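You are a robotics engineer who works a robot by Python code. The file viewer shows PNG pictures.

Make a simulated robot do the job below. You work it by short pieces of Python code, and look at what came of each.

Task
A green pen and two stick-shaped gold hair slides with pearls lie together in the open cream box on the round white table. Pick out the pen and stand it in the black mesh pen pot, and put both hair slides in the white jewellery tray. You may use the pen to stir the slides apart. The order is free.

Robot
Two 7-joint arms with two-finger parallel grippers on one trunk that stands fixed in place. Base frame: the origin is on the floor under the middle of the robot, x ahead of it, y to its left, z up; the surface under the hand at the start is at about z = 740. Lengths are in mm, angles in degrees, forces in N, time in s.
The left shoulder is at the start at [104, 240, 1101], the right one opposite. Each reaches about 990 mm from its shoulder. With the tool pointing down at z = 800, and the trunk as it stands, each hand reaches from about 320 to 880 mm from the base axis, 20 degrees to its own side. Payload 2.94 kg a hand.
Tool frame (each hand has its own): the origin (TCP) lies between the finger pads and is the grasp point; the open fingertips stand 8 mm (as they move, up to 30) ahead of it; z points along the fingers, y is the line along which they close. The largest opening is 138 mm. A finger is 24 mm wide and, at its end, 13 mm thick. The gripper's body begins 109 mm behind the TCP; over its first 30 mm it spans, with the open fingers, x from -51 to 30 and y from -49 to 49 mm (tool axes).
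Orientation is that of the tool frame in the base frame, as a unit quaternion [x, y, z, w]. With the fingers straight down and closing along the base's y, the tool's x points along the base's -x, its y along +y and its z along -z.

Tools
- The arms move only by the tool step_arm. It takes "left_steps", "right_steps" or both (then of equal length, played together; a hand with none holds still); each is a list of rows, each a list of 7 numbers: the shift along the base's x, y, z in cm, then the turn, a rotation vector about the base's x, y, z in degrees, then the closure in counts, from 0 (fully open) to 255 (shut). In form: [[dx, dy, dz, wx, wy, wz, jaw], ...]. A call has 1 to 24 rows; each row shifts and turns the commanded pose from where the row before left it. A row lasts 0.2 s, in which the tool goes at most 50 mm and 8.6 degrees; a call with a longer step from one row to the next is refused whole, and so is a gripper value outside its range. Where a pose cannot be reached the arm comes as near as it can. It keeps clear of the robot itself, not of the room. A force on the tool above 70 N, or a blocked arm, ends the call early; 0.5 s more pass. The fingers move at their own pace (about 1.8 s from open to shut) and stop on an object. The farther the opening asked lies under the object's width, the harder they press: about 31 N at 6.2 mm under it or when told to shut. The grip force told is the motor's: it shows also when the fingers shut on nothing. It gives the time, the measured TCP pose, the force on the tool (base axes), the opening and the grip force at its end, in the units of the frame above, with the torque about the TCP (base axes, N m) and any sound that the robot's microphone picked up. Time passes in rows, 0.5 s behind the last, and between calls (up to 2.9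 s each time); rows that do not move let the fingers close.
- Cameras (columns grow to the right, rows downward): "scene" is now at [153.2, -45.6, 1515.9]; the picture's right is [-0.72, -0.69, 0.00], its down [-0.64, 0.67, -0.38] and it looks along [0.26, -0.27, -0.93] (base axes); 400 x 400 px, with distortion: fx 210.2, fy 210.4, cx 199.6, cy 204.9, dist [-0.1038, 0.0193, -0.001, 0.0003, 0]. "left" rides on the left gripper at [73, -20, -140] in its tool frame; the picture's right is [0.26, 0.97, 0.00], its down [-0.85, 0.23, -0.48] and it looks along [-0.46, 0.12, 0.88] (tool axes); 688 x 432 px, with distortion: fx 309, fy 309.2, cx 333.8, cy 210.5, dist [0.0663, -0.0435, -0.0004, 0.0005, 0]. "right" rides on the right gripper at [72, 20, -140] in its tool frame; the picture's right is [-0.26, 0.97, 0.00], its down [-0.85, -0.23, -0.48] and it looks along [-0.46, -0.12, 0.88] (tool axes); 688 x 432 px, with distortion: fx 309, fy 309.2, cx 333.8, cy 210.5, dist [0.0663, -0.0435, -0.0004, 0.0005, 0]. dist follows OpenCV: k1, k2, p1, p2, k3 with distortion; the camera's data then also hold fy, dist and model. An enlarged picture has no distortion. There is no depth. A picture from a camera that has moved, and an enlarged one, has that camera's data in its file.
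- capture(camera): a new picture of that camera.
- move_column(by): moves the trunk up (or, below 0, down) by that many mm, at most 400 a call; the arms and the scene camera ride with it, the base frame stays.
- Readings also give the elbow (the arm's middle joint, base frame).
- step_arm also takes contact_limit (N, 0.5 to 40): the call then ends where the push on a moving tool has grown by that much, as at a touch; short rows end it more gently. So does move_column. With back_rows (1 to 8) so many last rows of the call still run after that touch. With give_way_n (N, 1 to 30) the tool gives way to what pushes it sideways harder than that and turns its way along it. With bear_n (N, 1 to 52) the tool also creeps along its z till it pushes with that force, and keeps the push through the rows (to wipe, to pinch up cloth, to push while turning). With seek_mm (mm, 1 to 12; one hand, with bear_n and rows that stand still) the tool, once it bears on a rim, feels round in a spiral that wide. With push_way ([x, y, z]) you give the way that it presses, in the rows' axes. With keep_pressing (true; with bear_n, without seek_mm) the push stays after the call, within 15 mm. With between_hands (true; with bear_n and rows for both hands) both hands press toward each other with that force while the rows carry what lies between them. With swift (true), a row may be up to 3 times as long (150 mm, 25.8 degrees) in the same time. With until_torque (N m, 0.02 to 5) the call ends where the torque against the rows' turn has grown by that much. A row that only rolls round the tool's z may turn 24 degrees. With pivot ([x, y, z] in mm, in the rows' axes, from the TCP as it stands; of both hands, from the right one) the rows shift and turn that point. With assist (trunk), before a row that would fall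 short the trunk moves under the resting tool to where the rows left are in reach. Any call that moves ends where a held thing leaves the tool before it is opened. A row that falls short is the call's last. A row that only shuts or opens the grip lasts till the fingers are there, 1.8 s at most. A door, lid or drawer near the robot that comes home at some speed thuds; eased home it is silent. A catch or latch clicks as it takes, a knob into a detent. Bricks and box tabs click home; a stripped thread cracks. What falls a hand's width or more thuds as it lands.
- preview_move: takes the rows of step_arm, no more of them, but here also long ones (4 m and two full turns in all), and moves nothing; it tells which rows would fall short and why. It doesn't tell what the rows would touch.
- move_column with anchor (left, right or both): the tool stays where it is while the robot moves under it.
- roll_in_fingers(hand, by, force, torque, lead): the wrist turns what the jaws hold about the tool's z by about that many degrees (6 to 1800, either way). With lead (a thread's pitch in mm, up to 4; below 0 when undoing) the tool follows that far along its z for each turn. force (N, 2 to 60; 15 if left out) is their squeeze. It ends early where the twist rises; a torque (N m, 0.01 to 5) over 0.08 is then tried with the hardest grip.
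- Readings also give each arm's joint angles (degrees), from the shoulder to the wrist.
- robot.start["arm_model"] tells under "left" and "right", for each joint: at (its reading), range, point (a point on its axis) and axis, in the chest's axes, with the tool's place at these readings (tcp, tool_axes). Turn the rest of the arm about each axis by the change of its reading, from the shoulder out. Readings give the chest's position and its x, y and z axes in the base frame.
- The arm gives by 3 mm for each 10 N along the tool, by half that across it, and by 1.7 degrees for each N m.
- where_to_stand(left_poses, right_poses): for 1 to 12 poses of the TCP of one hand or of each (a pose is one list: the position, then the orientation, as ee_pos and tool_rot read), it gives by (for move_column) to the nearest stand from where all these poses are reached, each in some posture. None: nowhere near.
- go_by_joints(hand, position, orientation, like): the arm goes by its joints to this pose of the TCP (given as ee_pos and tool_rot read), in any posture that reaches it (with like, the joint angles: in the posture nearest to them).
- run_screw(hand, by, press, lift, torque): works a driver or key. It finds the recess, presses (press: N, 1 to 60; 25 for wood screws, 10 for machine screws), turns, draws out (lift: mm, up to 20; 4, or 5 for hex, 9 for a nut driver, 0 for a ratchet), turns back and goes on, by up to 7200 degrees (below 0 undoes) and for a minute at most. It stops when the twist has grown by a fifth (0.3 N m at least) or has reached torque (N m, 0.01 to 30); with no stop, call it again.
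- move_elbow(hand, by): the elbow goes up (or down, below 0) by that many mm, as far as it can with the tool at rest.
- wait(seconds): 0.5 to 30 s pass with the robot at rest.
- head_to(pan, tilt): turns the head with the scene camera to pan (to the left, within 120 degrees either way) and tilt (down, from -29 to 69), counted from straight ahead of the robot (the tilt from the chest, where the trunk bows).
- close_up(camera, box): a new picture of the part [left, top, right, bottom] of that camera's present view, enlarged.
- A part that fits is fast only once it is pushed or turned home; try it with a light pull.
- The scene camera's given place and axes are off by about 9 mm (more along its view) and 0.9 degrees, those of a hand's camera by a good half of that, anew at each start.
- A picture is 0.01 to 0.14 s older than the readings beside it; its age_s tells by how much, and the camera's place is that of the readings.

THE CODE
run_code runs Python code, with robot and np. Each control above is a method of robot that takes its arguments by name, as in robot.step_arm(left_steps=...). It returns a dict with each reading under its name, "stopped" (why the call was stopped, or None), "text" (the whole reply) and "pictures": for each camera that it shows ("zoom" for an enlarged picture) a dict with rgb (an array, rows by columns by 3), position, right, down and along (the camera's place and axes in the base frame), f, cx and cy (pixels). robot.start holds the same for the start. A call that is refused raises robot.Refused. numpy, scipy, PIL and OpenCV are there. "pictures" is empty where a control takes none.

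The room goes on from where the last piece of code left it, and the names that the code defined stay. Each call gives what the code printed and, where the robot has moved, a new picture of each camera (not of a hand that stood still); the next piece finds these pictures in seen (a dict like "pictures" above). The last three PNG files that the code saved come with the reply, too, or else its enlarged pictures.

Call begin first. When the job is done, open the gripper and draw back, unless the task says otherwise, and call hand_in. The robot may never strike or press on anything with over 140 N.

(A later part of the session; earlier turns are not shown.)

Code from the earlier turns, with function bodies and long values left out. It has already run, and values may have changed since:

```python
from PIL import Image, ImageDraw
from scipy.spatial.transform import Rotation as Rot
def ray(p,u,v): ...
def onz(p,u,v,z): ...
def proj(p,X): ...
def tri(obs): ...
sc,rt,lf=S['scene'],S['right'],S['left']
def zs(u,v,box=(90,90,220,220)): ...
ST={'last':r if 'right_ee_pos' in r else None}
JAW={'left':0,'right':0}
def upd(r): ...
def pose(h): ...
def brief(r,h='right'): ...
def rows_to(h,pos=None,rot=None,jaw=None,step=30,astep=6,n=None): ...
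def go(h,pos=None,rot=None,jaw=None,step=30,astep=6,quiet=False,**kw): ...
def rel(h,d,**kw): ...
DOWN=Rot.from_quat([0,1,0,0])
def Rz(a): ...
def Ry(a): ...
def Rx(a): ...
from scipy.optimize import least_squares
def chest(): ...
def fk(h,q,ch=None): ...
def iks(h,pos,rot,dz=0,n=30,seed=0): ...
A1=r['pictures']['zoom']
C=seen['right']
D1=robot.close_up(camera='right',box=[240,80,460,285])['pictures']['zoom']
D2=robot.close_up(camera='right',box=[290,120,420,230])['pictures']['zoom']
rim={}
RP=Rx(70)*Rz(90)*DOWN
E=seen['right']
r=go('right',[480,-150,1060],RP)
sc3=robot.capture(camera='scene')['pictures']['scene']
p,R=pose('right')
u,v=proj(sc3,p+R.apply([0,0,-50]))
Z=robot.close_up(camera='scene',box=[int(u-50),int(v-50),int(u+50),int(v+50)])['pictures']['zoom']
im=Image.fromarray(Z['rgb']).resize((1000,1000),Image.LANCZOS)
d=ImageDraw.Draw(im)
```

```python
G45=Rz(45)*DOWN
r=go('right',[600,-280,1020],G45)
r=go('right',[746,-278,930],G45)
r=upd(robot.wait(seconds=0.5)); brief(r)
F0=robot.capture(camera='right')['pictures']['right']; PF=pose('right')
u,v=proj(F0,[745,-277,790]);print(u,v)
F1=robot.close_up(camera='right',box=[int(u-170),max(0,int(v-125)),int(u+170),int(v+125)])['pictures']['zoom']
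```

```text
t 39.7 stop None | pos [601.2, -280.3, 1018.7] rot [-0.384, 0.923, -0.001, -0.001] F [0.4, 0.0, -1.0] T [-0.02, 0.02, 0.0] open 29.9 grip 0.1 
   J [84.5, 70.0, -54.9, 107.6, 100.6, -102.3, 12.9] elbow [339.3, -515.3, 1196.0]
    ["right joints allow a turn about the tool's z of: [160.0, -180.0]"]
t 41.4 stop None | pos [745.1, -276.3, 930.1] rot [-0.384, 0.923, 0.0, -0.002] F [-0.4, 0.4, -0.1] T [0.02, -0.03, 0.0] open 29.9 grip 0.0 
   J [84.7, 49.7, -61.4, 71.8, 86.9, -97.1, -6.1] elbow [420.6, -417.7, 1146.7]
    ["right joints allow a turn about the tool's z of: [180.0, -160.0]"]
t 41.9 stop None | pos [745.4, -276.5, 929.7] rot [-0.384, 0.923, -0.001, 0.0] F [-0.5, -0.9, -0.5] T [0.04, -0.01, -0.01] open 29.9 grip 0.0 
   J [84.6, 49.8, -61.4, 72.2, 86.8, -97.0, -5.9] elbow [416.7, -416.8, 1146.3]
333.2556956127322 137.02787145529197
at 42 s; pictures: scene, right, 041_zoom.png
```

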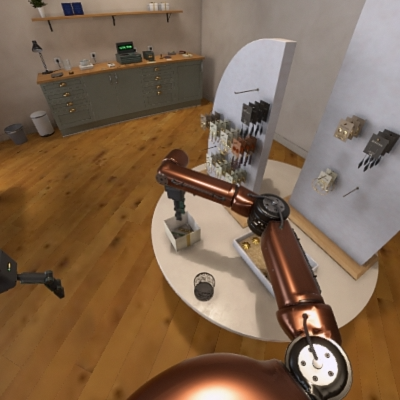

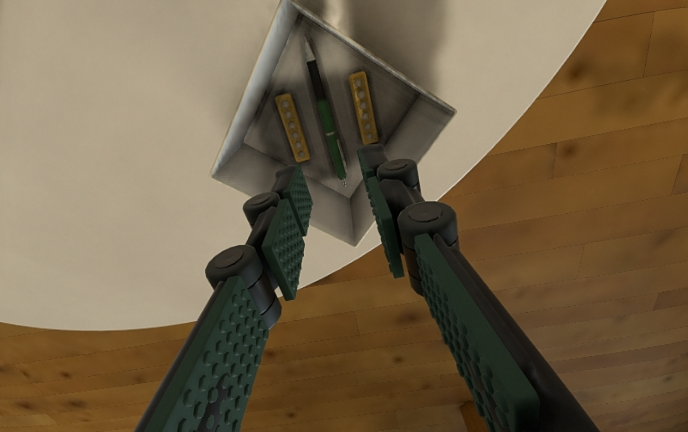

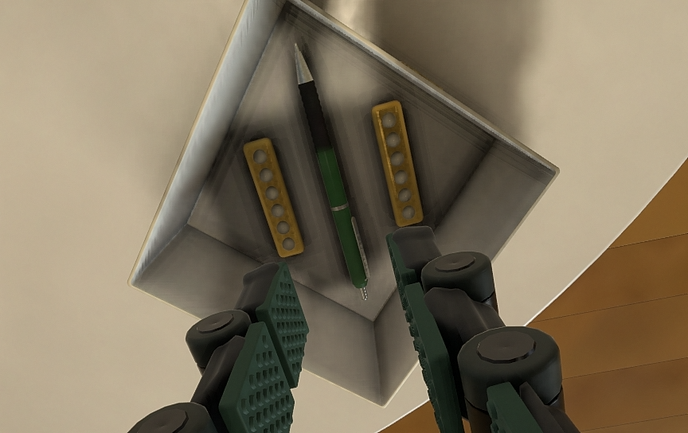

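```python
OBS={
'nr':[(A1,153,153),(D1,149,111),(C,338,213),(rt,489,259),(E,173,88)],
'nl':[(A1,493,71),(D1,481,18),(C,411,198),(F1,558,171),(E,227,202)],
'fl':[(A1,528,357),(D1,542,345),(C,419,254),(rt,584,310),(F1,384,406),(E,128,226)],
'fr':[(A1,232,419),(D1,240,410),(C,357,267),(rt,493,323),(F1,129,284),(E,59,124)],
'ring':[(A1,342,194),(D2,371,244),(F1,339,207)],
'end':[(A1,436,247),(D2,545,347),(F1,364,300)],
'tip':[(D2,116,93),(F1,296,41)],
's1a':[(A1,240,215),(D2,196,279),(F1,260,156)],
's1b':[(A1,324,261),(D2,346,368),(F1,288,244)],
's2a':[(D2,323,62),(F1,389,120)],
's2b':[(A1,405,148),(D2,480,157),(F1,408,212)],
}
def corr(p,x):
    M=np.array([p['right'],p['down'],p['along']],float).T
    q=dict(p); q['position']=np.array(p['position'])+M@x[:3]
    M2=M@Rot.from_rotvec(np.radians(x[3:6])).as_matrix()
    q['right'],q['down'],q['along']=M2.T
    return q
def bundle(OBS):
    names=list(OBS); X0=np.array([tri(OBS[n])[0] for n in names])
    def f(v):
        x=v[:6];P=v[6:].reshape(-1,3);res=[]
        for n,X in zip(names,P):
            for p,u,w in OBS[n]:
                o,r=ray(corr(p,x),u,w); res+=list(np.cross(r,X-o)/np.linalg.norm(X-o)*400)
        return np.r_[res,x[:3]/3.5,x[3:]/0.35]
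    s=least_squares(f,np.r_[np.zeros(6),X0.ravel()])
    print('cam',s.x[:6],'rms',np.sqrt(np.mean(s.fun**2)))
    cov=np.linalg.inv(s.jac.T@s.jac); print('sd',np.sqrt(np.diag(cov))[:9])
    P=dict(zip(names,s.x[6:].reshape(-1,3)))
    for n in names: print(n,P[n],tri([(corr(p,s.x[:6]),u,w) for p,u,w in OBS[n]])[1])
    return s.x[:6],P
CX,P=bundle(OBS)
FT=robot.close_up(camera='right',box=[260,130,430,240])['pictures']['zoom']
p,R=PF
im=Image.fromarray(FT['rgb']).resize((1376,866),Image.LANCZOS); d=ImageDraw.Draw(im)
for cam,col in ((FT,'red'),(corr(FT,CX),'yellow')):
  for z in (30,25):
    for y in (-15,15):
      for x in (-12,12):
        a=proj(cam,p+R.apply([x,y,z]))*2; d.ellipse([a[0]-3,a[1]-3,a[0]+3,a[1]+3],fill=col)
im.save('a.png')
```

```text
cam [-2.57  4.82 15.95 -0.02  0.26  0.14] rms 0.6625370235546426
sd [1.13 1.08 2.06 0.13 0.1  0.15 0.65 0.78 2.53]
nr [ 686.03 -345.92  837.01] [0.3, 0.5, 1.1, 0.6, 1.2]
nl [ 686.08 -216.67  841.25] [1.2, 0.5, 1.4, 0.9, 1.0]
fl [ 814.28 -217.09  840.52] [1.4, 1.9, 1.4, 1.2, 0.4, 0.8]
fr [ 815.31 -345.38  838.18] [1.1, 1.3, 2.9, 0.8, 1.1, 1.3]
ring [ 761.   -272.61  749.02] [0.3, 0.1, 0.2]
end [ 803.26 -230.81  748.04] [0.5, 0.3, 0.7]
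tip [ 700.75 -332.71  743.08] [0.8, 0.8]
s1a [ 757.77 -323.75  752.29] [0.3, 0.2, 0.3]
s1b [ 794.09 -288.22  751.82] [0.2, 0.1, 0.2]
s2a [ 707.8  -273.43  755.18] [0.4, 0.4]
s2b [ 743.95 -237.72  750.8 ] [0.5, 0.4, 0.5]
at 42 s; pictures: a.png
```

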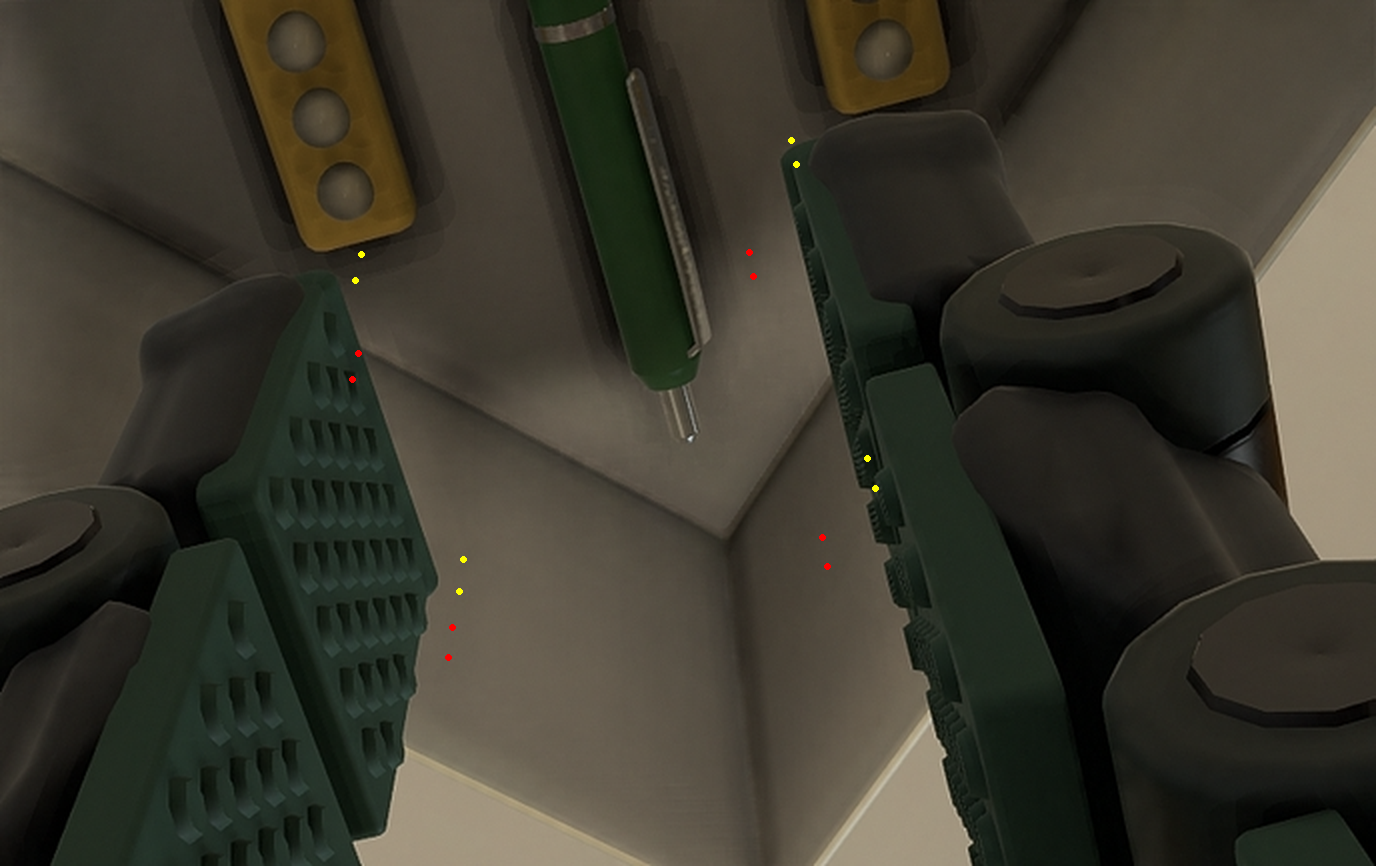

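```python
def cam(): return corr(robot.capture(camera='right')['pictures']['right'],CX)
def zoom(box): return corr(robot.close_up(camera='right',box=[int(b) for b in box])['pictures']['zoom'],CX)
def toolpt(X):
    p,R=pose('right'); return R.inv().apply(np.array(X)-p)
def settle(h,pos,rot,n=2,tol=0.7,**kw):
    for i in range(n):
        p,R=pose(h)
        if np.linalg.norm(p-pos)<tol and np.degrees((R*rot.inv()).magnitude())<0.4: break
        rows=rows_to(h,pos,rot,step=10)+[[0]*6+[JAW[h]]]*2
        upd(robot.step_arm(**{h+'_steps':rows},**kw))
    brief(ST['last'],h)
g=np.array([773.0,-260.8])
r=go('right',[*g,890],G45,jaw=214,step=15)
settle('right',np.array([*g,890]),G45)
r=go('right',[*g,810],G45,contact_limit=4,step=10)
Z=zoom([230,60,450,230])
p,R=pose('right')
im=Image.fromarray(Z['rgb']).resize((1376,866),Image.LANCZOS); d=ImageDraw.Draw(im)
for y in (-24,-11,11,24):
    for x in (-12,12):
        X=p+R.apply([x,y,0]);X[2]=747
        a=proj(Z,X)*2; d.ellipse([a[0]-3,a[1]-3,a[0]+3,a[1]+3],fill='yellow')
for n in ('ring','end','s1b','s2b'):
    a=proj(Z,P[n])*2; d.ellipse([a[0]-3,a[1]-3,a[0]+3,a[1]+3],fill='red')
im.save('a.png')
```

```text
t 43.2 stop None | pos [773.5, -260.8, 891.0] rot [-0.38, 0.925, 0.0, -0.004] F [0.1, -0.1, 0.4] T [0.01, 0.01, 0.02] open 22.2 grip 0.0 
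   J [85.1, 42.9, -64.6, 61.1, 85.2, -93.2, -9.8] elbow [435.4, -377.2, 1130.4]
    ["right joints allow a turn about the tool's z of: [180.0, -160.0]"]
t 44.8 stop None | pos [773.8, -260.2, 890.6] rot [-0.384, 0.924, 0.0, 0.003] F [-0.6, -0.3, 0.2] T [-0.01, 0.03, -0.01] open 22.2 grip 0.1 
   J [84.7, 43.4, -64.4, 62.2, 84.9, -92.6, -9.7] elbow [433.7, -382.9, 1132.7]
    ["right joints allow a turn about the tool's z of: [180.0, -160.0]"]
t 48.6 stop None | pos [773.3, -260.9, 809.8] rot [-0.38, 0.925, 0.001, -0.004] F [0.1, -0.1, 0.2] T [0.02, -0.01, 0.03] open 22.2 grip 0.1 
   J [79.4, 39.8, -65.4, 58.6, 81.7, -87.3, -11.0] elbow [434.2, -373.9, 1092.0]
    ["right joints allow a turn about the tool's z of: [180.0, -160.0]"]
at 49 s; pictures: scene, right, a.png
```

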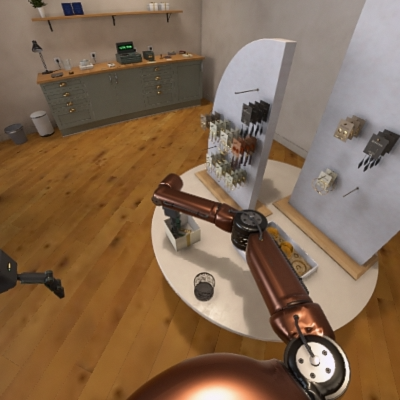

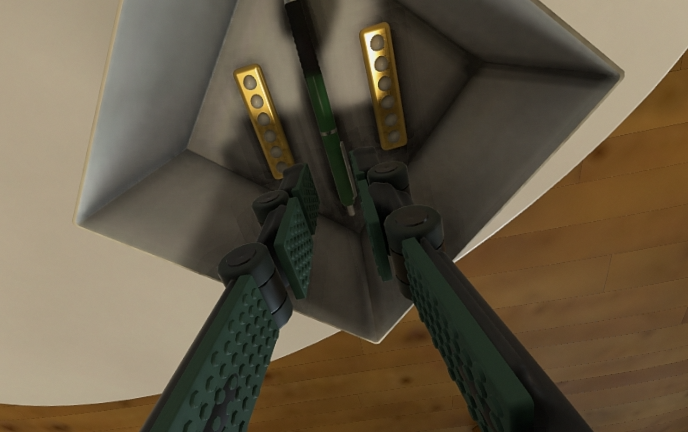

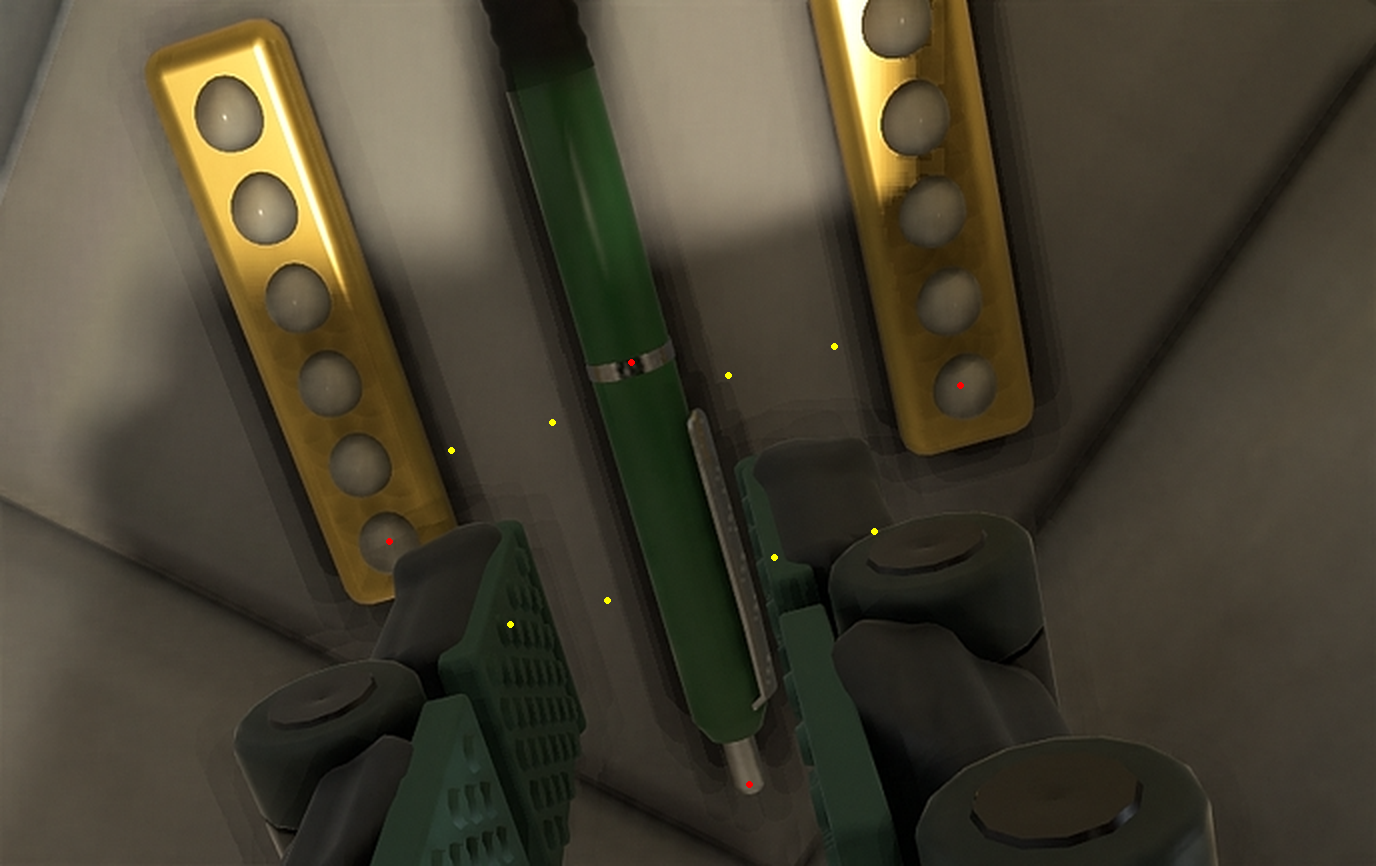

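```python
g=np.array([772.3,-260.1])
r=go('right',[*g,782],G45,contact_limit=4,step=7)
r=go('right',[*g,764],G45,contact_limit=3,step=1.5)
Z=zoom([230,60,450,260])
```

```text
t 50.5 stop None | pos [771.3, -261.3, 781.6] rot [-0.384, 0.924, 0.001, 0.0] F [0.0, 0.5, -0.3] T [-0.01, 0.02, 0.01] open 22.2 grip 0.1 
   J [77.2, 39.0, -65.7, 58.4, 80.2, -84.7, -11.4] elbow [430.9, -373.4, 1073.8]
    ["right joints allow a turn about the tool's z of: [190.0, -160.0]"]
t 52.8 stop stopped in row 9 (right hand): the force on the tool changed by as much as was asked; the commanded pose now lies on the row's line, as far along as the tool got | pos [772.1, -259.6, 772.0] rot [-0.384, 0.924, 0.001, 0.0] F [-1.1, 0.2, 1.6] T [0.01, 0.01, -0.02] open 22.2 grip 0.1 
   J [77.6, 38.7, -67.5, 57.4, 81.3, -83.4, -11.7] elbow [430.1, -370.5, 1073.4]
    ["right joints allow a turn about the tool's z of: [190.0, -160.0]", "stopped in row 9 (right hand): the force on the tool changed by as much as was asked; the commanded pose now lies on the row's line, as far along as the tool got"]
at 53 s; pictures: scene, right, 052_zoom.png
```

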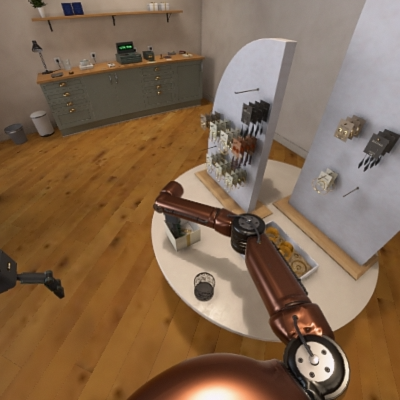

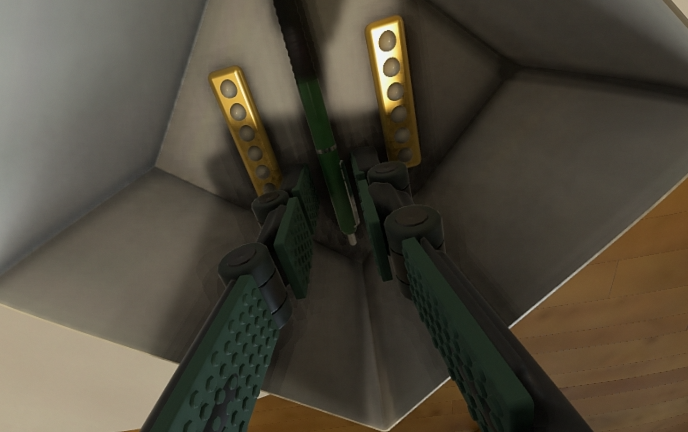

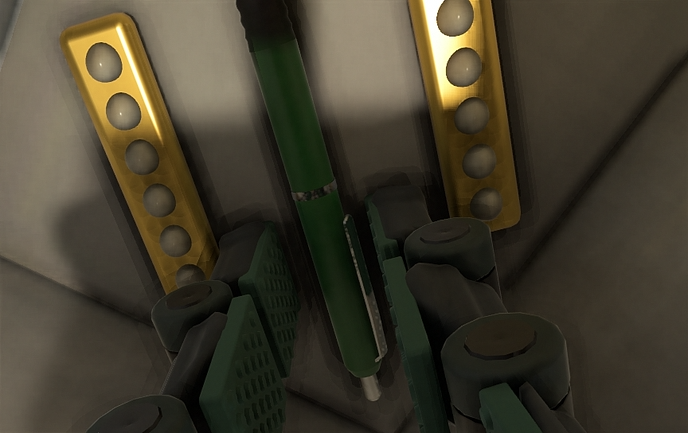

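```python
def jaw(h,j,n=2):
    JAW[h]=j
    r=upd(robot.step_arm(**{h+'_steps':[[0]*6+[j]]*n})); brief(r,h); return r
r=rel('right',[0,0,1.2])
r=jaw('right',243,3)
r=rel('right',[0,0,20],step=5)
Z=zoom([230,60,450,260])
```

```text
t 53.9 stop None | pos [773.8, -260.0, 775.2] rot [-0.384, 0.924, 0.001, 0.0] F [0.0, -0.2, 0.2] T [0.01, 0.01, 0.01] open 22.2 grip 0.1 
   J [77.7, 38.9, -67.4, 57.8, 81.3, -83.5, -11.5] elbow [433.0, -368.9, 1077.2]
    ["right joints allow a turn about the tool's z of: [190.0, -160.0]"]
t 55.2 stop None | pos [773.4, -260.0, 775.5] rot [-0.384, 0.924, 0.001, 0.0] F [-0.3, -0.6, 0.3] T [0.04, -0.03, 0.03] open 11.5 grip 18.2 
   J [77.6, 38.9, -67.3, 57.8, 81.3, -83.6, -11.5] elbow [433.0, -368.9, 1077.2]
    ["right joints allow a turn about the tool's z of: [190.0, -160.0]"]
t 56.4 stop None | pos [773.3, -261.0, 794.8] rot [-0.384, 0.924, 0.001, 0.0] F [0.2, 0.6, -0.4] T [0.0, 0.02, -0.02] open 11.5 grip 18.0 
   J [78.6, 39.9, -66.6, 59.2, 81.7, -85.3, -10.9] elbow [432.9, -375.8, 1086.1]
    ["right joints allow a turn about the tool's z of: [180.0, -160.0]"]
at 56 s; pictures: scene, right, 057_zoom.png
```

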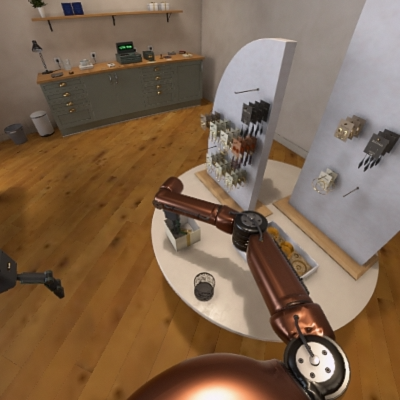

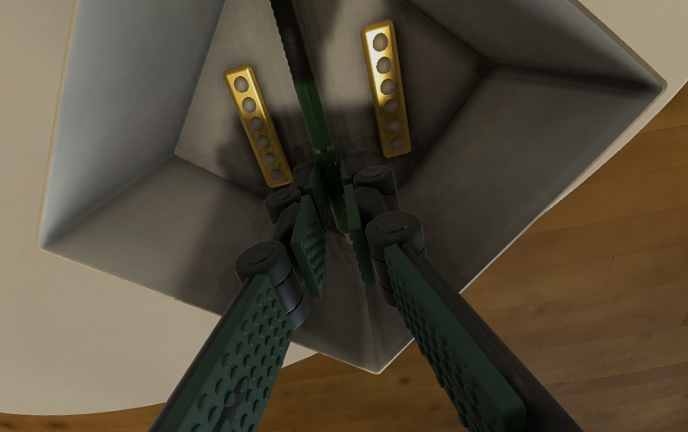

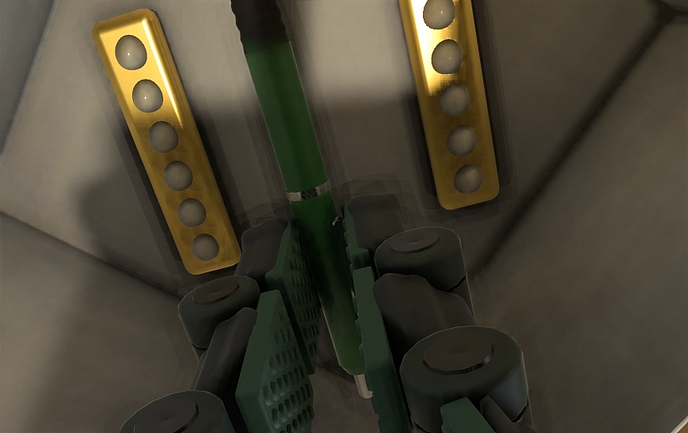

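```python
r=go('right',[771,-263,910],G45,step=12)
r=go('right',[600,-260,960],G45,step=20)
H1=cam()
r=go('right',[500,-215,960],G45,step=20)
upd(robot.wait(seconds=0.5))
H2=cam()
Image.fromarray(H1['rgb']).save('a.png')
print(onz(E,419,136,840), onz(corr(E,CX),419,136,840))
```

```text
t 59.0 stop None | pos [771.2, -262.7, 909.9] rot [-0.384, 0.924, 0.001, 0.0] F [-0.7, 0.4, -0.4] T [-0.02, 0.04, -0.01] open 11.5 grip 17.7 
   J [86.4, 44.7, -64.1, 63.3, 86.2, -94.6, -9.2] elbow [433.5, -384.8, 1143.4]
    ["right joints allow a turn about the tool's z of: [180.0, -160.0]"]
t 61.3 stop stopped in row 9 (right hand): the held thing left the tool; the commanded pose is now the measured one | pos [617.4, -258.5, 955.8] rot [-0.384, 0.923, -0.002, 0.002] F [0.7, 0.0, 0.2] T [0.0, 0.0, 0.02] open 6.2 grip 0.0 
   J [79.9, 65.8, -57.0, 107.5, 94.3, -97.9, 14.1] elbow [355.9, -503.8, 1161.4]
    ["right joints allow a turn about the tool's z of: [160.0, -180.0]", 'stopped in row 9 (right hand): the held thing left the tool; the commanded pose is now the measured one']
t 63.2 stop None | pos [499.1, -215.8, 959.4] rot [-0.383, 0.924, 0.0, 0.003] F [0.0, -1.0, -0.7] T [0.03, 0.01, 0.0] open 5.5 grip 0.0 
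   J [78.1, 71.7, -53.1, 131.1, 99.9, -96.4, 32.4] elbow [327.2, -530.8, 1174.2]
    ["right joints allow a turn about the tool's z of: [140.0, -200.0]"]
[ 452.36 -243.08  840.  ] [ 458.56 -235.47  840.  ]
at 64 s; pictures: scene, right, a.png
```

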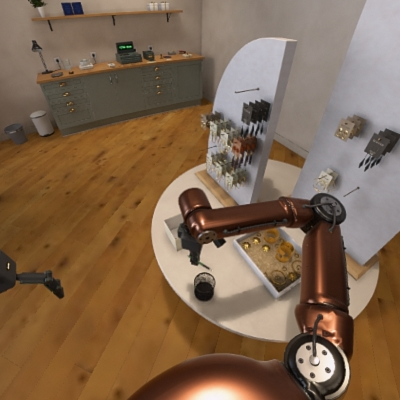

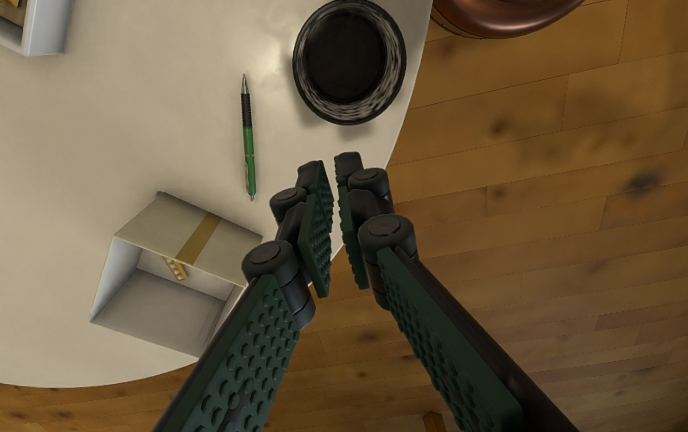

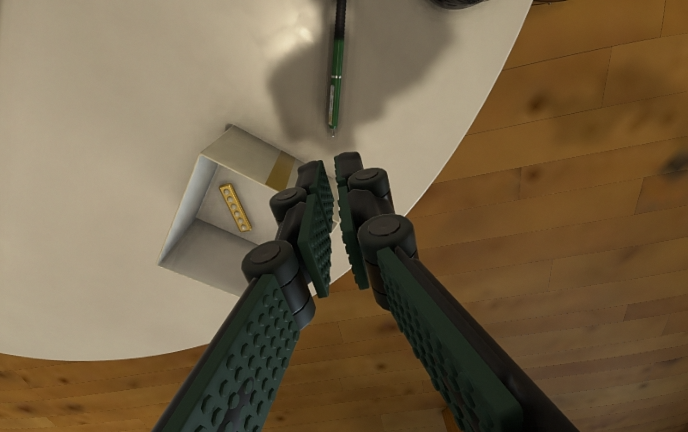

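```python
H2z=zoom([190,0,430,215])
print(onz(H2,244,73,745),onz(H2,252,200,745))
r=jaw('right',190,1)
a,b=onz(H2,244,73,745),onz(H2,252,200,745)
yaw=np.degrees(np.arctan2(*(b-a)[1::-1])); print(yaw)
r=go('right',[*((a+b)/2)[:2],900],Rz(yaw)*DOWN,step=20)
upd(robot.wait(seconds=0.5))
H3=cam(); H3z=zoom([220,0,460,170])
```

```text
[ 514.43 -310.8   745.  ] [ 643.14 -249.35  745.  ]
t 64.5 stop None | pos [499.5, -215.8, 959.0] rot [-0.383, 0.924, 0.002, 0.003] F [-0.5, 1.3, -0.3] T [0.01, 0.01, 0.02] open 35.0 grip 0.3 
   J [78.0, 71.6, -53.1, 130.9, 99.9, -96.4, 32.2] elbow [326.0, -531.2, 1172.1]
    ["right joints allow a turn about the tool's z of: [140.0, -200.0]"]
25.52432387197148
t 66.3 stop None | pos [577.2, -279.8, 901.9] rot [-0.221, 0.975, -0.001, -0.003] F [0.1, -0.2, -1.1] T [-0.01, -0.02, 0.0] open 35.0 grip 0.1 
   J [73.7, 71.2, -58.4, 116.0, 91.9, -92.4, 35.3] elbow [326.9, -533.7, 1146.5]
    ["right joints allow a turn about the tool's z of: [130.0, -200.0]"]
at 67 s; pictures: scene, right, 066_zoom.png, 071_zoom.png
```

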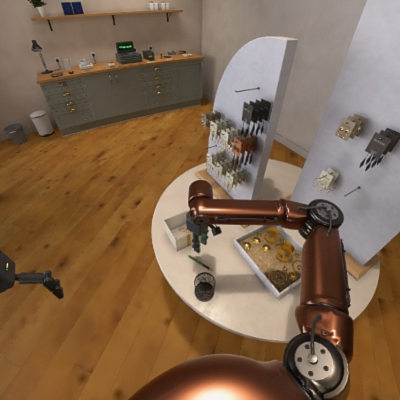

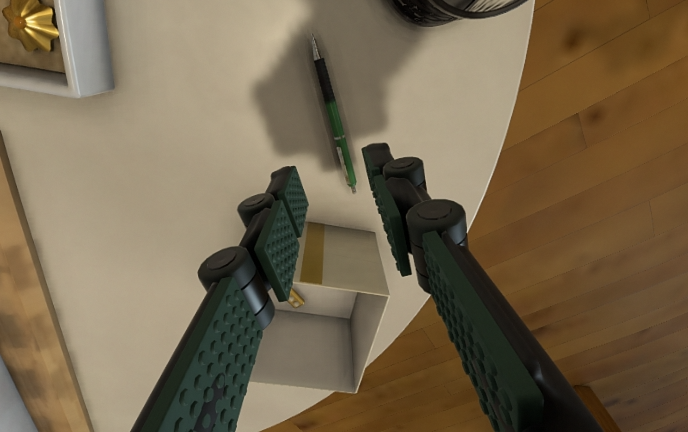

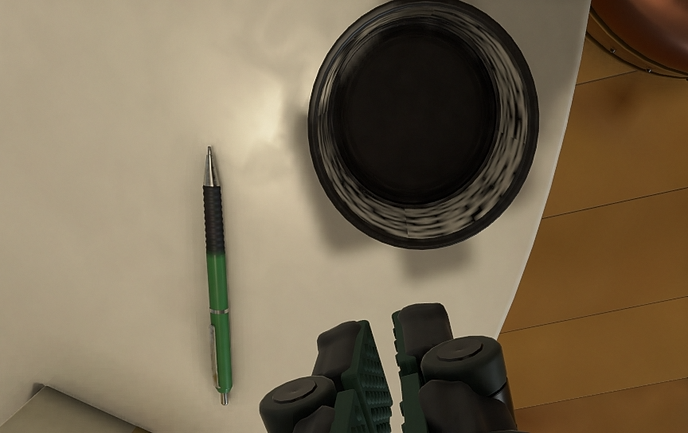

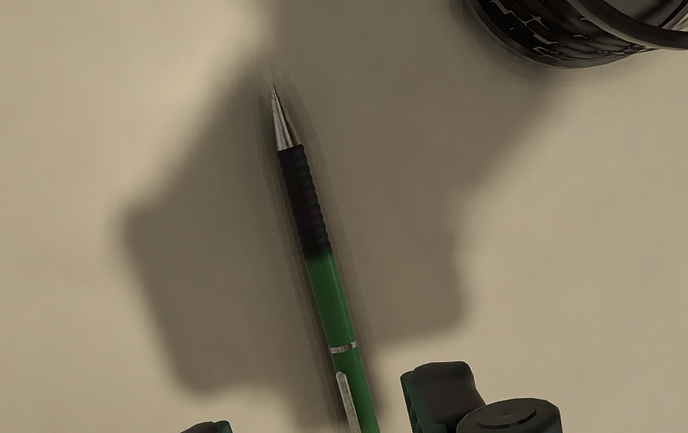

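```python
print('tip',tri([(H2z,209,145),(H3z,273,83)]),onz(H3z,273,83,745),onz(H2z,209,145,745))
print('ring',tri([(H2z,220,312),(H3z,343,348)]),onz(H3z,343,348,749),onz(H2z,220,312,749))
print('end',onz(H3,354,192,745),onz(H2z,224,404,745))
pts=[(H2z,310,125),(H2z,537,125),(H2z,424,246),(H2z,424,1),(corr(E,CX),381,133),(corr(E,CX),463,133),(corr(E,CX),426,175),(corr(E,CX),424,99),(corr(C,CX),346,53),(corr(C,CX),406,53),(corr(C,CX),375,86),(corr(C,CX),377,20),(corr(rt,CX),646,40),(corr(rt,CX),560,65),(corr(rt,CX),592,94),(corr(rt,CX),615,5)]
f=lambda v:[np.linalg.norm(onz(p,u,w,v[2])[:2]-v[:2])-v[3] for p,u,w in pts]
s=least_squares(f,[450,-230,840,40]);print(s.x,s.fun); POT=s.x
```

```text
tip (array([ 513.37, -310.32,  750.08]), [0.2, 0.2]) [ 513.23 -310.79  745.  ] [ 514.52 -311.06  745.  ]
ring (array([ 589.87, -273.78,  747.75]), [0.9, 0.9]) [ 588.92 -274.6   749.  ] [ 590.   -272.98  749.  ]
end [ 641.58 -249.51  745.  ] [ 644.22 -248.94  745.  ]
[ 454.2  -229.51  835.09   41.49] [-1.07 -0.15 -1.48 -1.26  4.48  0.79  1.27 -0.43  2.18 -0.81 -1.15 -0.37
  0.97 -0.81 -1.7  -0.45]
at 67 s; pictures: none, as the robot has not moved
```

```python
GY=Rz(25.8)*DOWN; g=np.array([584.6,-276.4])
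r=go('right',[*g,800],GY,jaw=212,step=15)
upd(robot.wait(seconds=0.5))
Z=zoom([230,60,450,260])
print('ring',toolpt(onz(Z,344,216,749)))
r=go('right',[*g,780],GY,contact_limit=4,step=5)
r=go('right',[*g,762],GY,contact_limit=3,step=1.2)
r=upd(robot.wait(seconds=0.6)); brief(r)
Z2=zoom([250,100,430,260])
```

```text
t 68.7 stop None | pos [584.7, -276.8, 799.2] rot [-0.221, 0.975, -0.001, -0.002] F [-0.1, -0.6, 0.2] T [-0.01, 0.01, 0.04] open 22.9 grip 0.1 
   J [65.7, 66.1, -63.9, 112.8, 81.0, -84.6, 34.6] elbow [330.5, -526.4, 1095.7]
    ["right joints allow a turn about the tool's z of: [140.0, -200.0]"]
ring [ 1.15  3.28 50.5 ]
t 70.4 stop None | pos [584.5, -277.1, 780.0] rot [-0.225, 0.974, 0.0, 0.004] F [0.1, 0.6, 0.1] T [0.0, 0.0, 0.0] open 22.9 grip 0.0 
   J [64.1, 65.4, -64.7, 112.4, 78.6, -82.6, 34.1] elbow [329.9, -527.2, 1086.4]
    ["right joints allow a turn about the tool's z of: [140.0, -200.0]"]
t 73.4 stop stopped in row 12 (right hand): the force on the tool changed by as much as was asked; the commanded pose now lies on the row's line, as far along as the tool got | pos [584.6, -276.1, 769.5] rot [-0.225, 0.974, -0.002, -0.003] F [-0.4, -0.4, 1.2] T [0.03, 0.02, 0.0] open 22.9 grip 0.0 
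   J [63.5, 64.5, -65.2, 111.2, 78.2, -82.5, 33.7] elbow [334.2, -520.8, 1081.2]
    ["right joints allow a turn about the tool's z of: [140.0, -200.0]", "stopped in row 12 (right hand): the force on the tool changed by as much as was asked; the commanded pose now lies on the row's line, as far along as the tool got"]
t 74.0 stop None | pos [584.8, -276.1, 769.5] rot [-0.225, 0.974, -0.002, -0.003] F [-0.6, 0.5, 0.4] T [0.01, 0.02, -0.01] open 22.9 grip 0.1 
   J [63.6, 64.4, -65.2, 111.2, 78.2, -82.5, 33.7] elbow [334.2, -520.8, 1081.2]
at 74 s; pictures: scene, right, 075_zoom.png, 079_zoom.png
```

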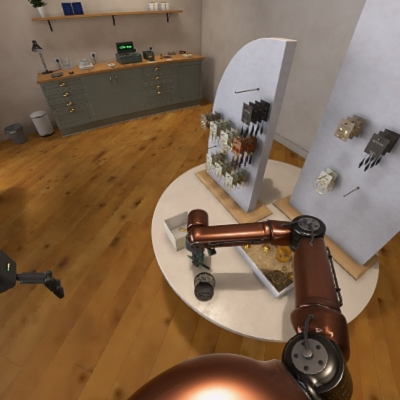

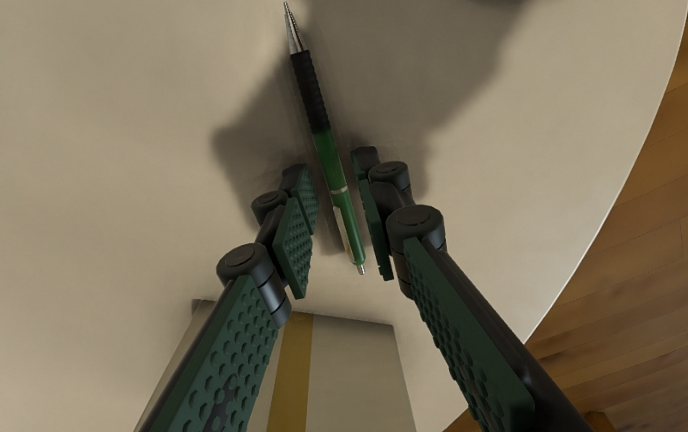

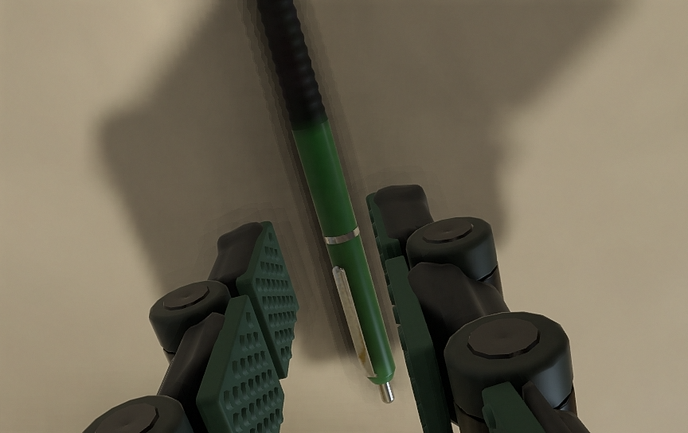

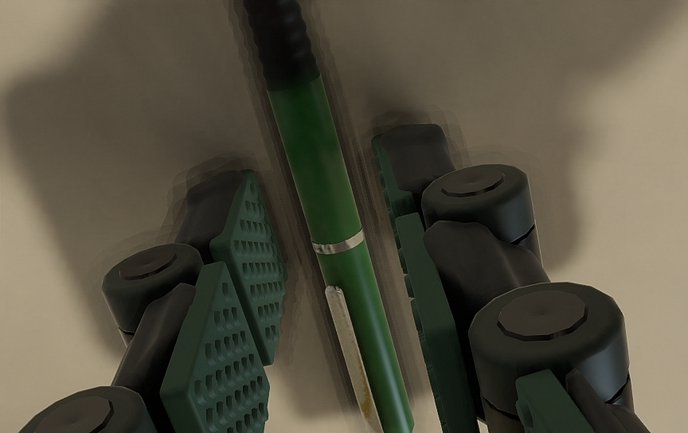

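```python
r=jaw('right',247,3)
Za=zoom([270,110,410,230])
r=rel('right',[0,0,12],step=4)
Zb=zoom([270,110,410,230])
r=upd(robot.wait(seconds=8)); brief(r)
Zc=zoom([270,110,410,230])
```

```text
t 75.5 stop None | pos [584.6, -276.4, 769.2] rot [-0.225, 0.974, -0.001, -0.003] F [0.4, 0.3, 0.2] T [-0.02, 0.01, 0.0] open 9.9 grip 21.1 
   J [63.5, 64.4, -65.2, 111.1, 78.2, -82.5, 33.7] elbow [334.2, -520.8, 1081.2]
    ["right joints allow a turn about the tool's z of: [140.0, -200.0]"]
t 76.6 stop None | pos [585.7, -275.9, 780.6] rot [-0.225, 0.974, -0.002, -0.003] F [-0.6, 0.0, 0.3] T [0.03, -0.02, -0.01] open 9.9 grip 21.6 
   J [64.2, 65.0, -64.5, 111.8, 79.3, -83.4, 33.8] elbow [330.9, -521.8, 1085.1]
    ["right joints allow a turn about the tool's z of: [140.0, -200.0]"]
t 84.6 stop None | pos [585.7, -275.8, 780.6] rot [-0.225, 0.974, -0.001, -0.003] F [0.5, -0.3, -0.5] T [0.01, -0.04, 0.01] open 9.9 grip 21.5 
   J [64.3, 65.0, -64.5, 111.8, 79.3, -83.5, 33.8] elbow [330.9, -521.8, 1085.1]
at 85 s; pictures: scene, right, 082_zoom.png, 084_zoom.png, 086_zoom.png
```

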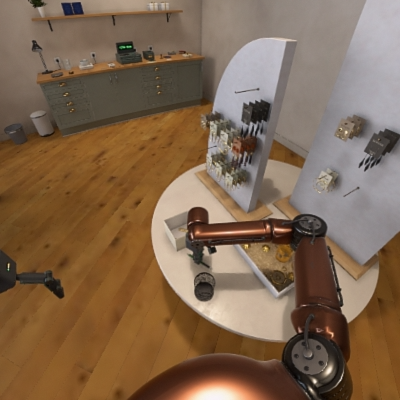

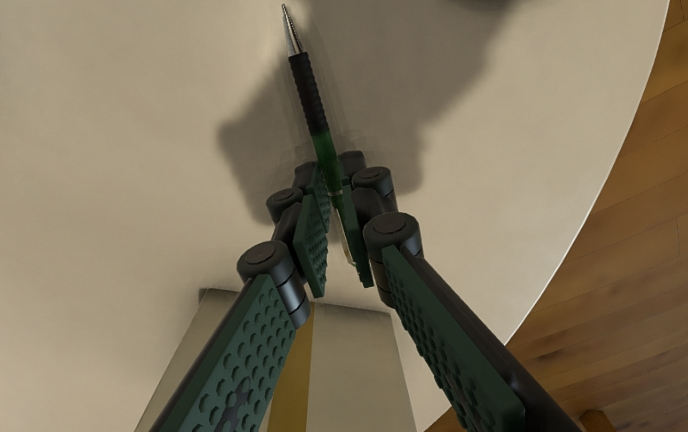

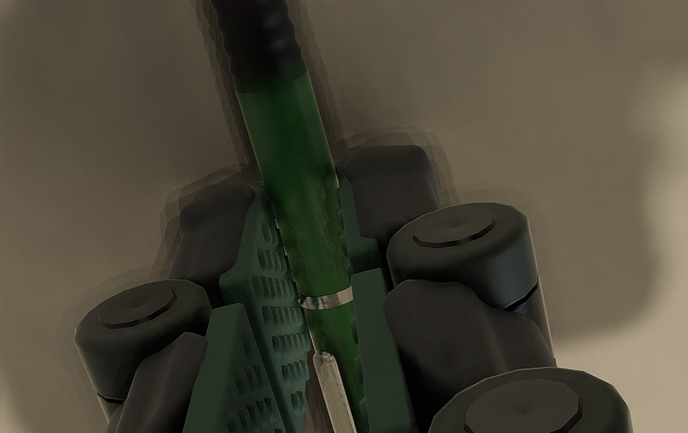

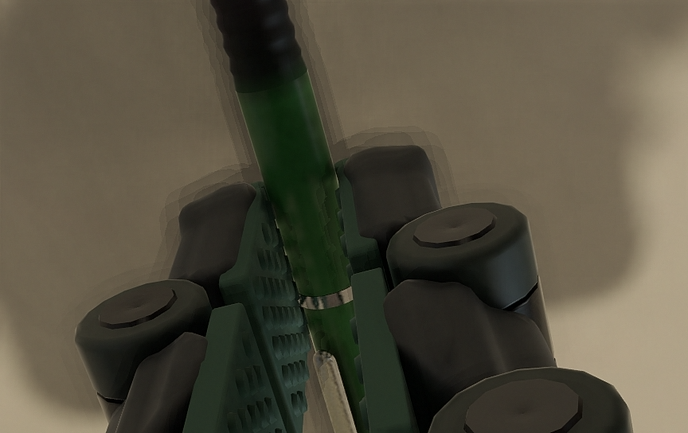

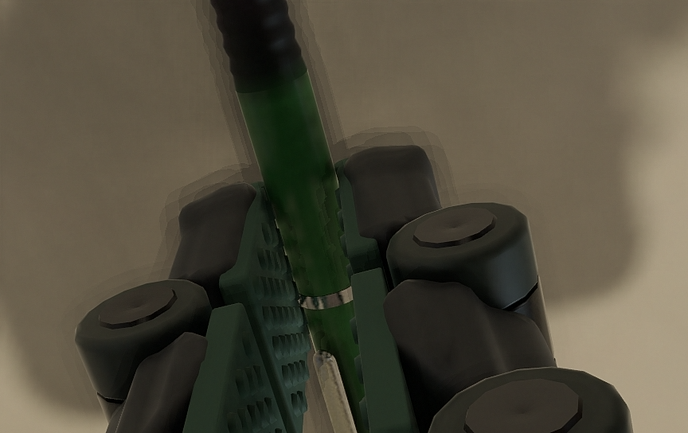

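```python
def chk(r):
    if r['stopped'] or 'out of reach' in r['text']: raise RuntimeError('stopped')
    return r
Gp=np.array([POT[0],POT[1]+8,950]); T1=Gp-RP.apply([0,0,24.5]); T2=T1-[0,0,98]; print(T1,T2)
chk(go('right',[570,-290,930],GY,step=12))
chk(go('right',[540,-290,950],Rz(90)*DOWN,step=12,astep=5))
rows=rows_to('right',T1,RP,astep=4)+[[0,0,-2.45,0,0,0,JAW['right']]]*4
pv=robot.preview_move(right_steps=rows)['text']; print(pv)
if pv.startswith('every row'):
    chk(go('right',T1,RP,astep=4))
    sc4=robot.capture(camera='scene')['pictures']['scene']; u,v=proj(sc4,[POT[0],POT[1],860])
    robot.close_up(camera='scene',box=[int(u-40),int(v-40),int(u+40),int(v+40)])
```

```text
[ 454.2  -244.53  958.38] [ 454.2  -244.53  860.38]
t 87.6 stop None | pos [569.7, -291.6, 930.3] rot [-0.221, 0.975, 0.001, 0.0] F [-1.0, -0.4, 0.0] T [0.01, -0.03, 0.0] open 9.9 grip 20.8 
   J [73.6, 73.4, -55.1, 117.2, 94.4, -94.6, 34.7] elbow [313.7, -540.9, 1157.6]
    ["right joints allow a turn about the tool's z of: [130.0, -200.0]"]
t 90.7 stop None | pos [539.8, -289.9, 950.5] rot [0.708, -0.706, 0.001, -0.002] F [-0.9, 0.7, -0.3] T [-0.03, 0.0, 0.0] open 9.9 grip 21.6 
   J [72.4, 76.5, -51.4, 122.9, 97.2, -95.8, -26.7] elbow [295.4, -552.8, 1168.1]
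    ["right joints allow a turn about the tool's z of: [200.0, -140.0]"]
every row is in reach
t 94.9 stop None | pos [452.8, -243.7, 956.9] rot [-0.579, 0.579, 0.408, 0.404] F [0.3, 0.3, -0.6] T [0.0, -0.03, 0.0] open 9.9 grip 21.2 
   J [26.5, 94.0, -26.7, 115.6, 163.0, -57.4, -88.1] elbow [144.5, -616.7, 1159.0]
    ["right joints allow a turn about the tool's z of: [260.0, -130.0]"]
at 95 s; pictures: scene, right, 093_zoom.png
```

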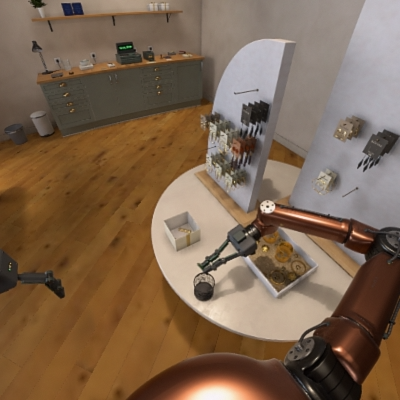

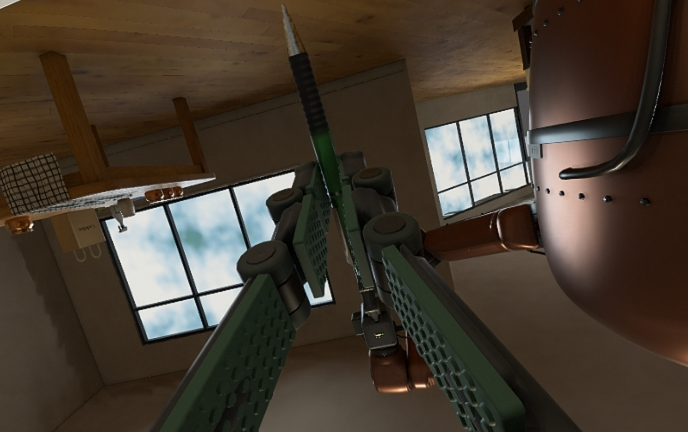

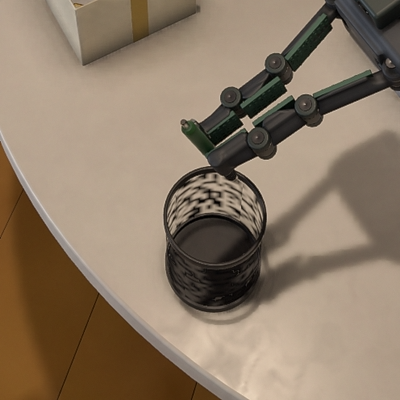

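```python
print(robot.preview_move(right_steps=rows_to('right',T2,RP,step=10))['text'])
chk(go('right',T1-[0,0,60],RP,step=8,contact_limit=3))
robot.close_up(camera='scene',box=[int(u-35),int(v-30),int(u+35),int(v+40)])
```

```text
every row is in reach
t 98.5 stop None | pos [454.9, -245.2, 898.2] rot [-0.579, 0.579, 0.404, 0.408] F [-0.1, -0.6, -0.5] T [-0.01, 0.0, 0.04] open 9.9 grip 21.1 
   J [14.7, 83.5, -14.4, 115.3, 150.0, -59.1, -82.7] elbow [134.5, -615.6, 1074.7]
    ["right joints allow a turn about the tool's z of: [260.0, -120.0]"]
at 98 s; pictures: scene, right, 097_zoom.png
```

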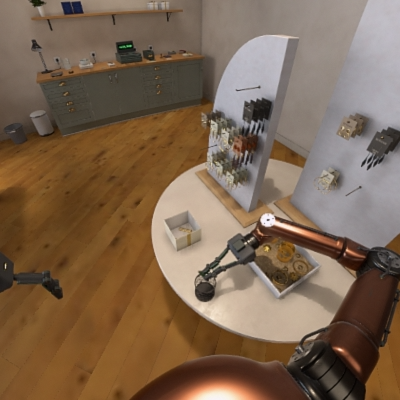

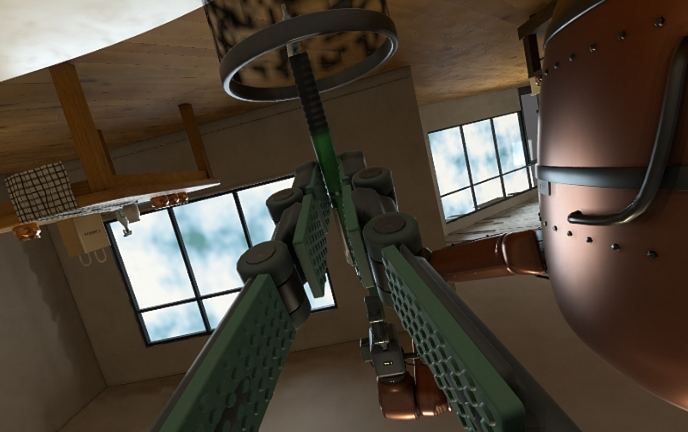

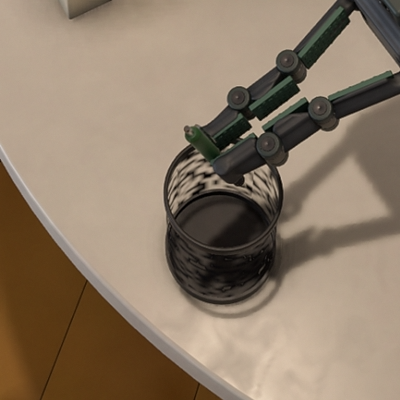

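```python
K1=corr(seen['right'],CX)
pts2=pts+[(K1,221,82),(K1,398,42),(K1,303,29),(K1,290,99),(K1,350,80),(K1,250,51),(K1,360,24)]
f=lambda v:[np.linalg.norm(onz(p,u,w,v[2])[:2]-v[:2])-v[3] for p,u,w in pts2]
s=least_squares(f,POT,loss='soft_l1');print(s.x,s.fun)
rimz=s.x[2]
Gp=np.array([s.x[0],s.x[1]+7,rimz+13]); T2=Gp-RP.apply([0,0,24.5]); print(T2)
chk(go('right',T2,RP,step=4,contact_limit=2.5))
robot.close_up(camera='scene',box=[int(u-35),int(v-30),int(u+35),int(v+40)])
```

```text
[ 453.8  -230.26  837.37   41.28] [-1.61  0.   -1.06 -1.97  5.2  -0.16  1.2  -0.6   1.64 -0.24 -1.02 -0.48
 -0.    0.04 -1.72 -0.54 -0.14  0.3   2.65  3.96  0.19  1.35  0.19]
[ 453.8  -246.29  858.75]
t 101.7 stop None | pos [453.2, -246.8, 860.2] rot [-0.578, 0.582, 0.407, 0.402] F [0.2, -0.2, 0.8] T [-0.03, 0.02, 0.03] open 9.9 grip 21.2 
   J [12.4, 78.3, -14.0, 114.0, 144.3, -60.6, -82.1] elbow [130.2, -608.2, 1039.3]
    ["right joints allow a turn about the tool's z of: [270.0, -110.0]"]
at 102 s; pictures: scene, right, 100_zoom.png
```

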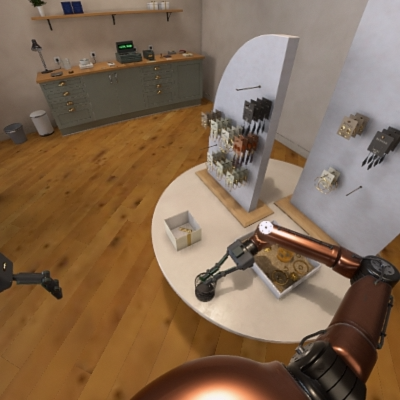

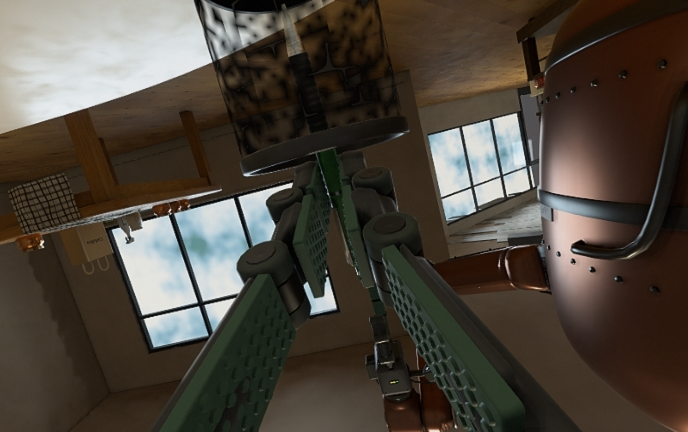

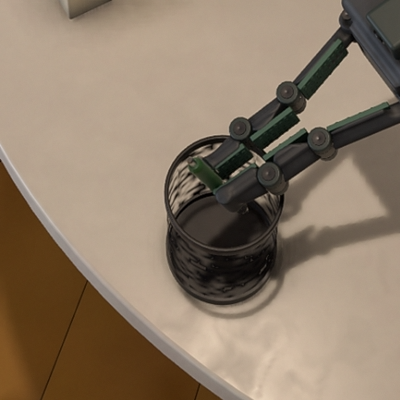

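```python
r=jaw('right',212,4)
robot.close_up(camera='scene',box=[int(u-35),int(v-30),int(u+35),int(v+40)])
chk(rel('right',[0,-30,25],step=6,contact_limit=3))
chk(rel('right',[20,-15,60],step=12))
robot.close_up(camera='scene',box=[int(u-35),int(v-30),int(u+35),int(v+40)])
```

```text
t 102.9 stop None | pos [453.6, -246.9, 860.0] rot [-0.579, 0.58, 0.408, 0.402] F [-0.4, 0.2, -0.1] T [-0.01, 0.0, 0.0] open 22.7 grip 0.0 
   J [12.9, 78.0, -14.3, 113.6, 144.1, -61.3, -82.1] elbow [136.2, -609.7, 1038.0]
    ["right joints allow a turn about the tool's z of: [270.0, -110.0]"]
t 105.1 stop None | pos [452.2, -276.0, 885.0] rot [0.58, -0.579, -0.408, -0.401] F [-0.5, 0.4, -0.8] T [0.01, 0.0, -0.01] open 22.7 grip 0.1 
   J [9.2, 79.0, -7.1, 111.5, 146.0, -66.6, -81.4] elbow [118.0, -615.3, 1047.3]
    ["right joints allow a turn about the tool's z of: [270.0, -120.0]"]
t 106.8 stop None | pos [473.1, -291.7, 944.4] rot [-0.579, 0.581, 0.408, 0.401] F [0.9, -0.4, -0.9] T [-0.02, 0.0, -0.01] open 22.7 grip 0.2 
   J [11.6, 78.5, 0.5, 109.4, 146.3, -72.5, -73.7] elbow [125.9, -611.4, 1048.3]
    ["right joints allow a turn about the tool's z of: [260.0, -130.0]"]
at 107 s; pictures: scene, right, 103_zoom.png, 106_zoom.png
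```

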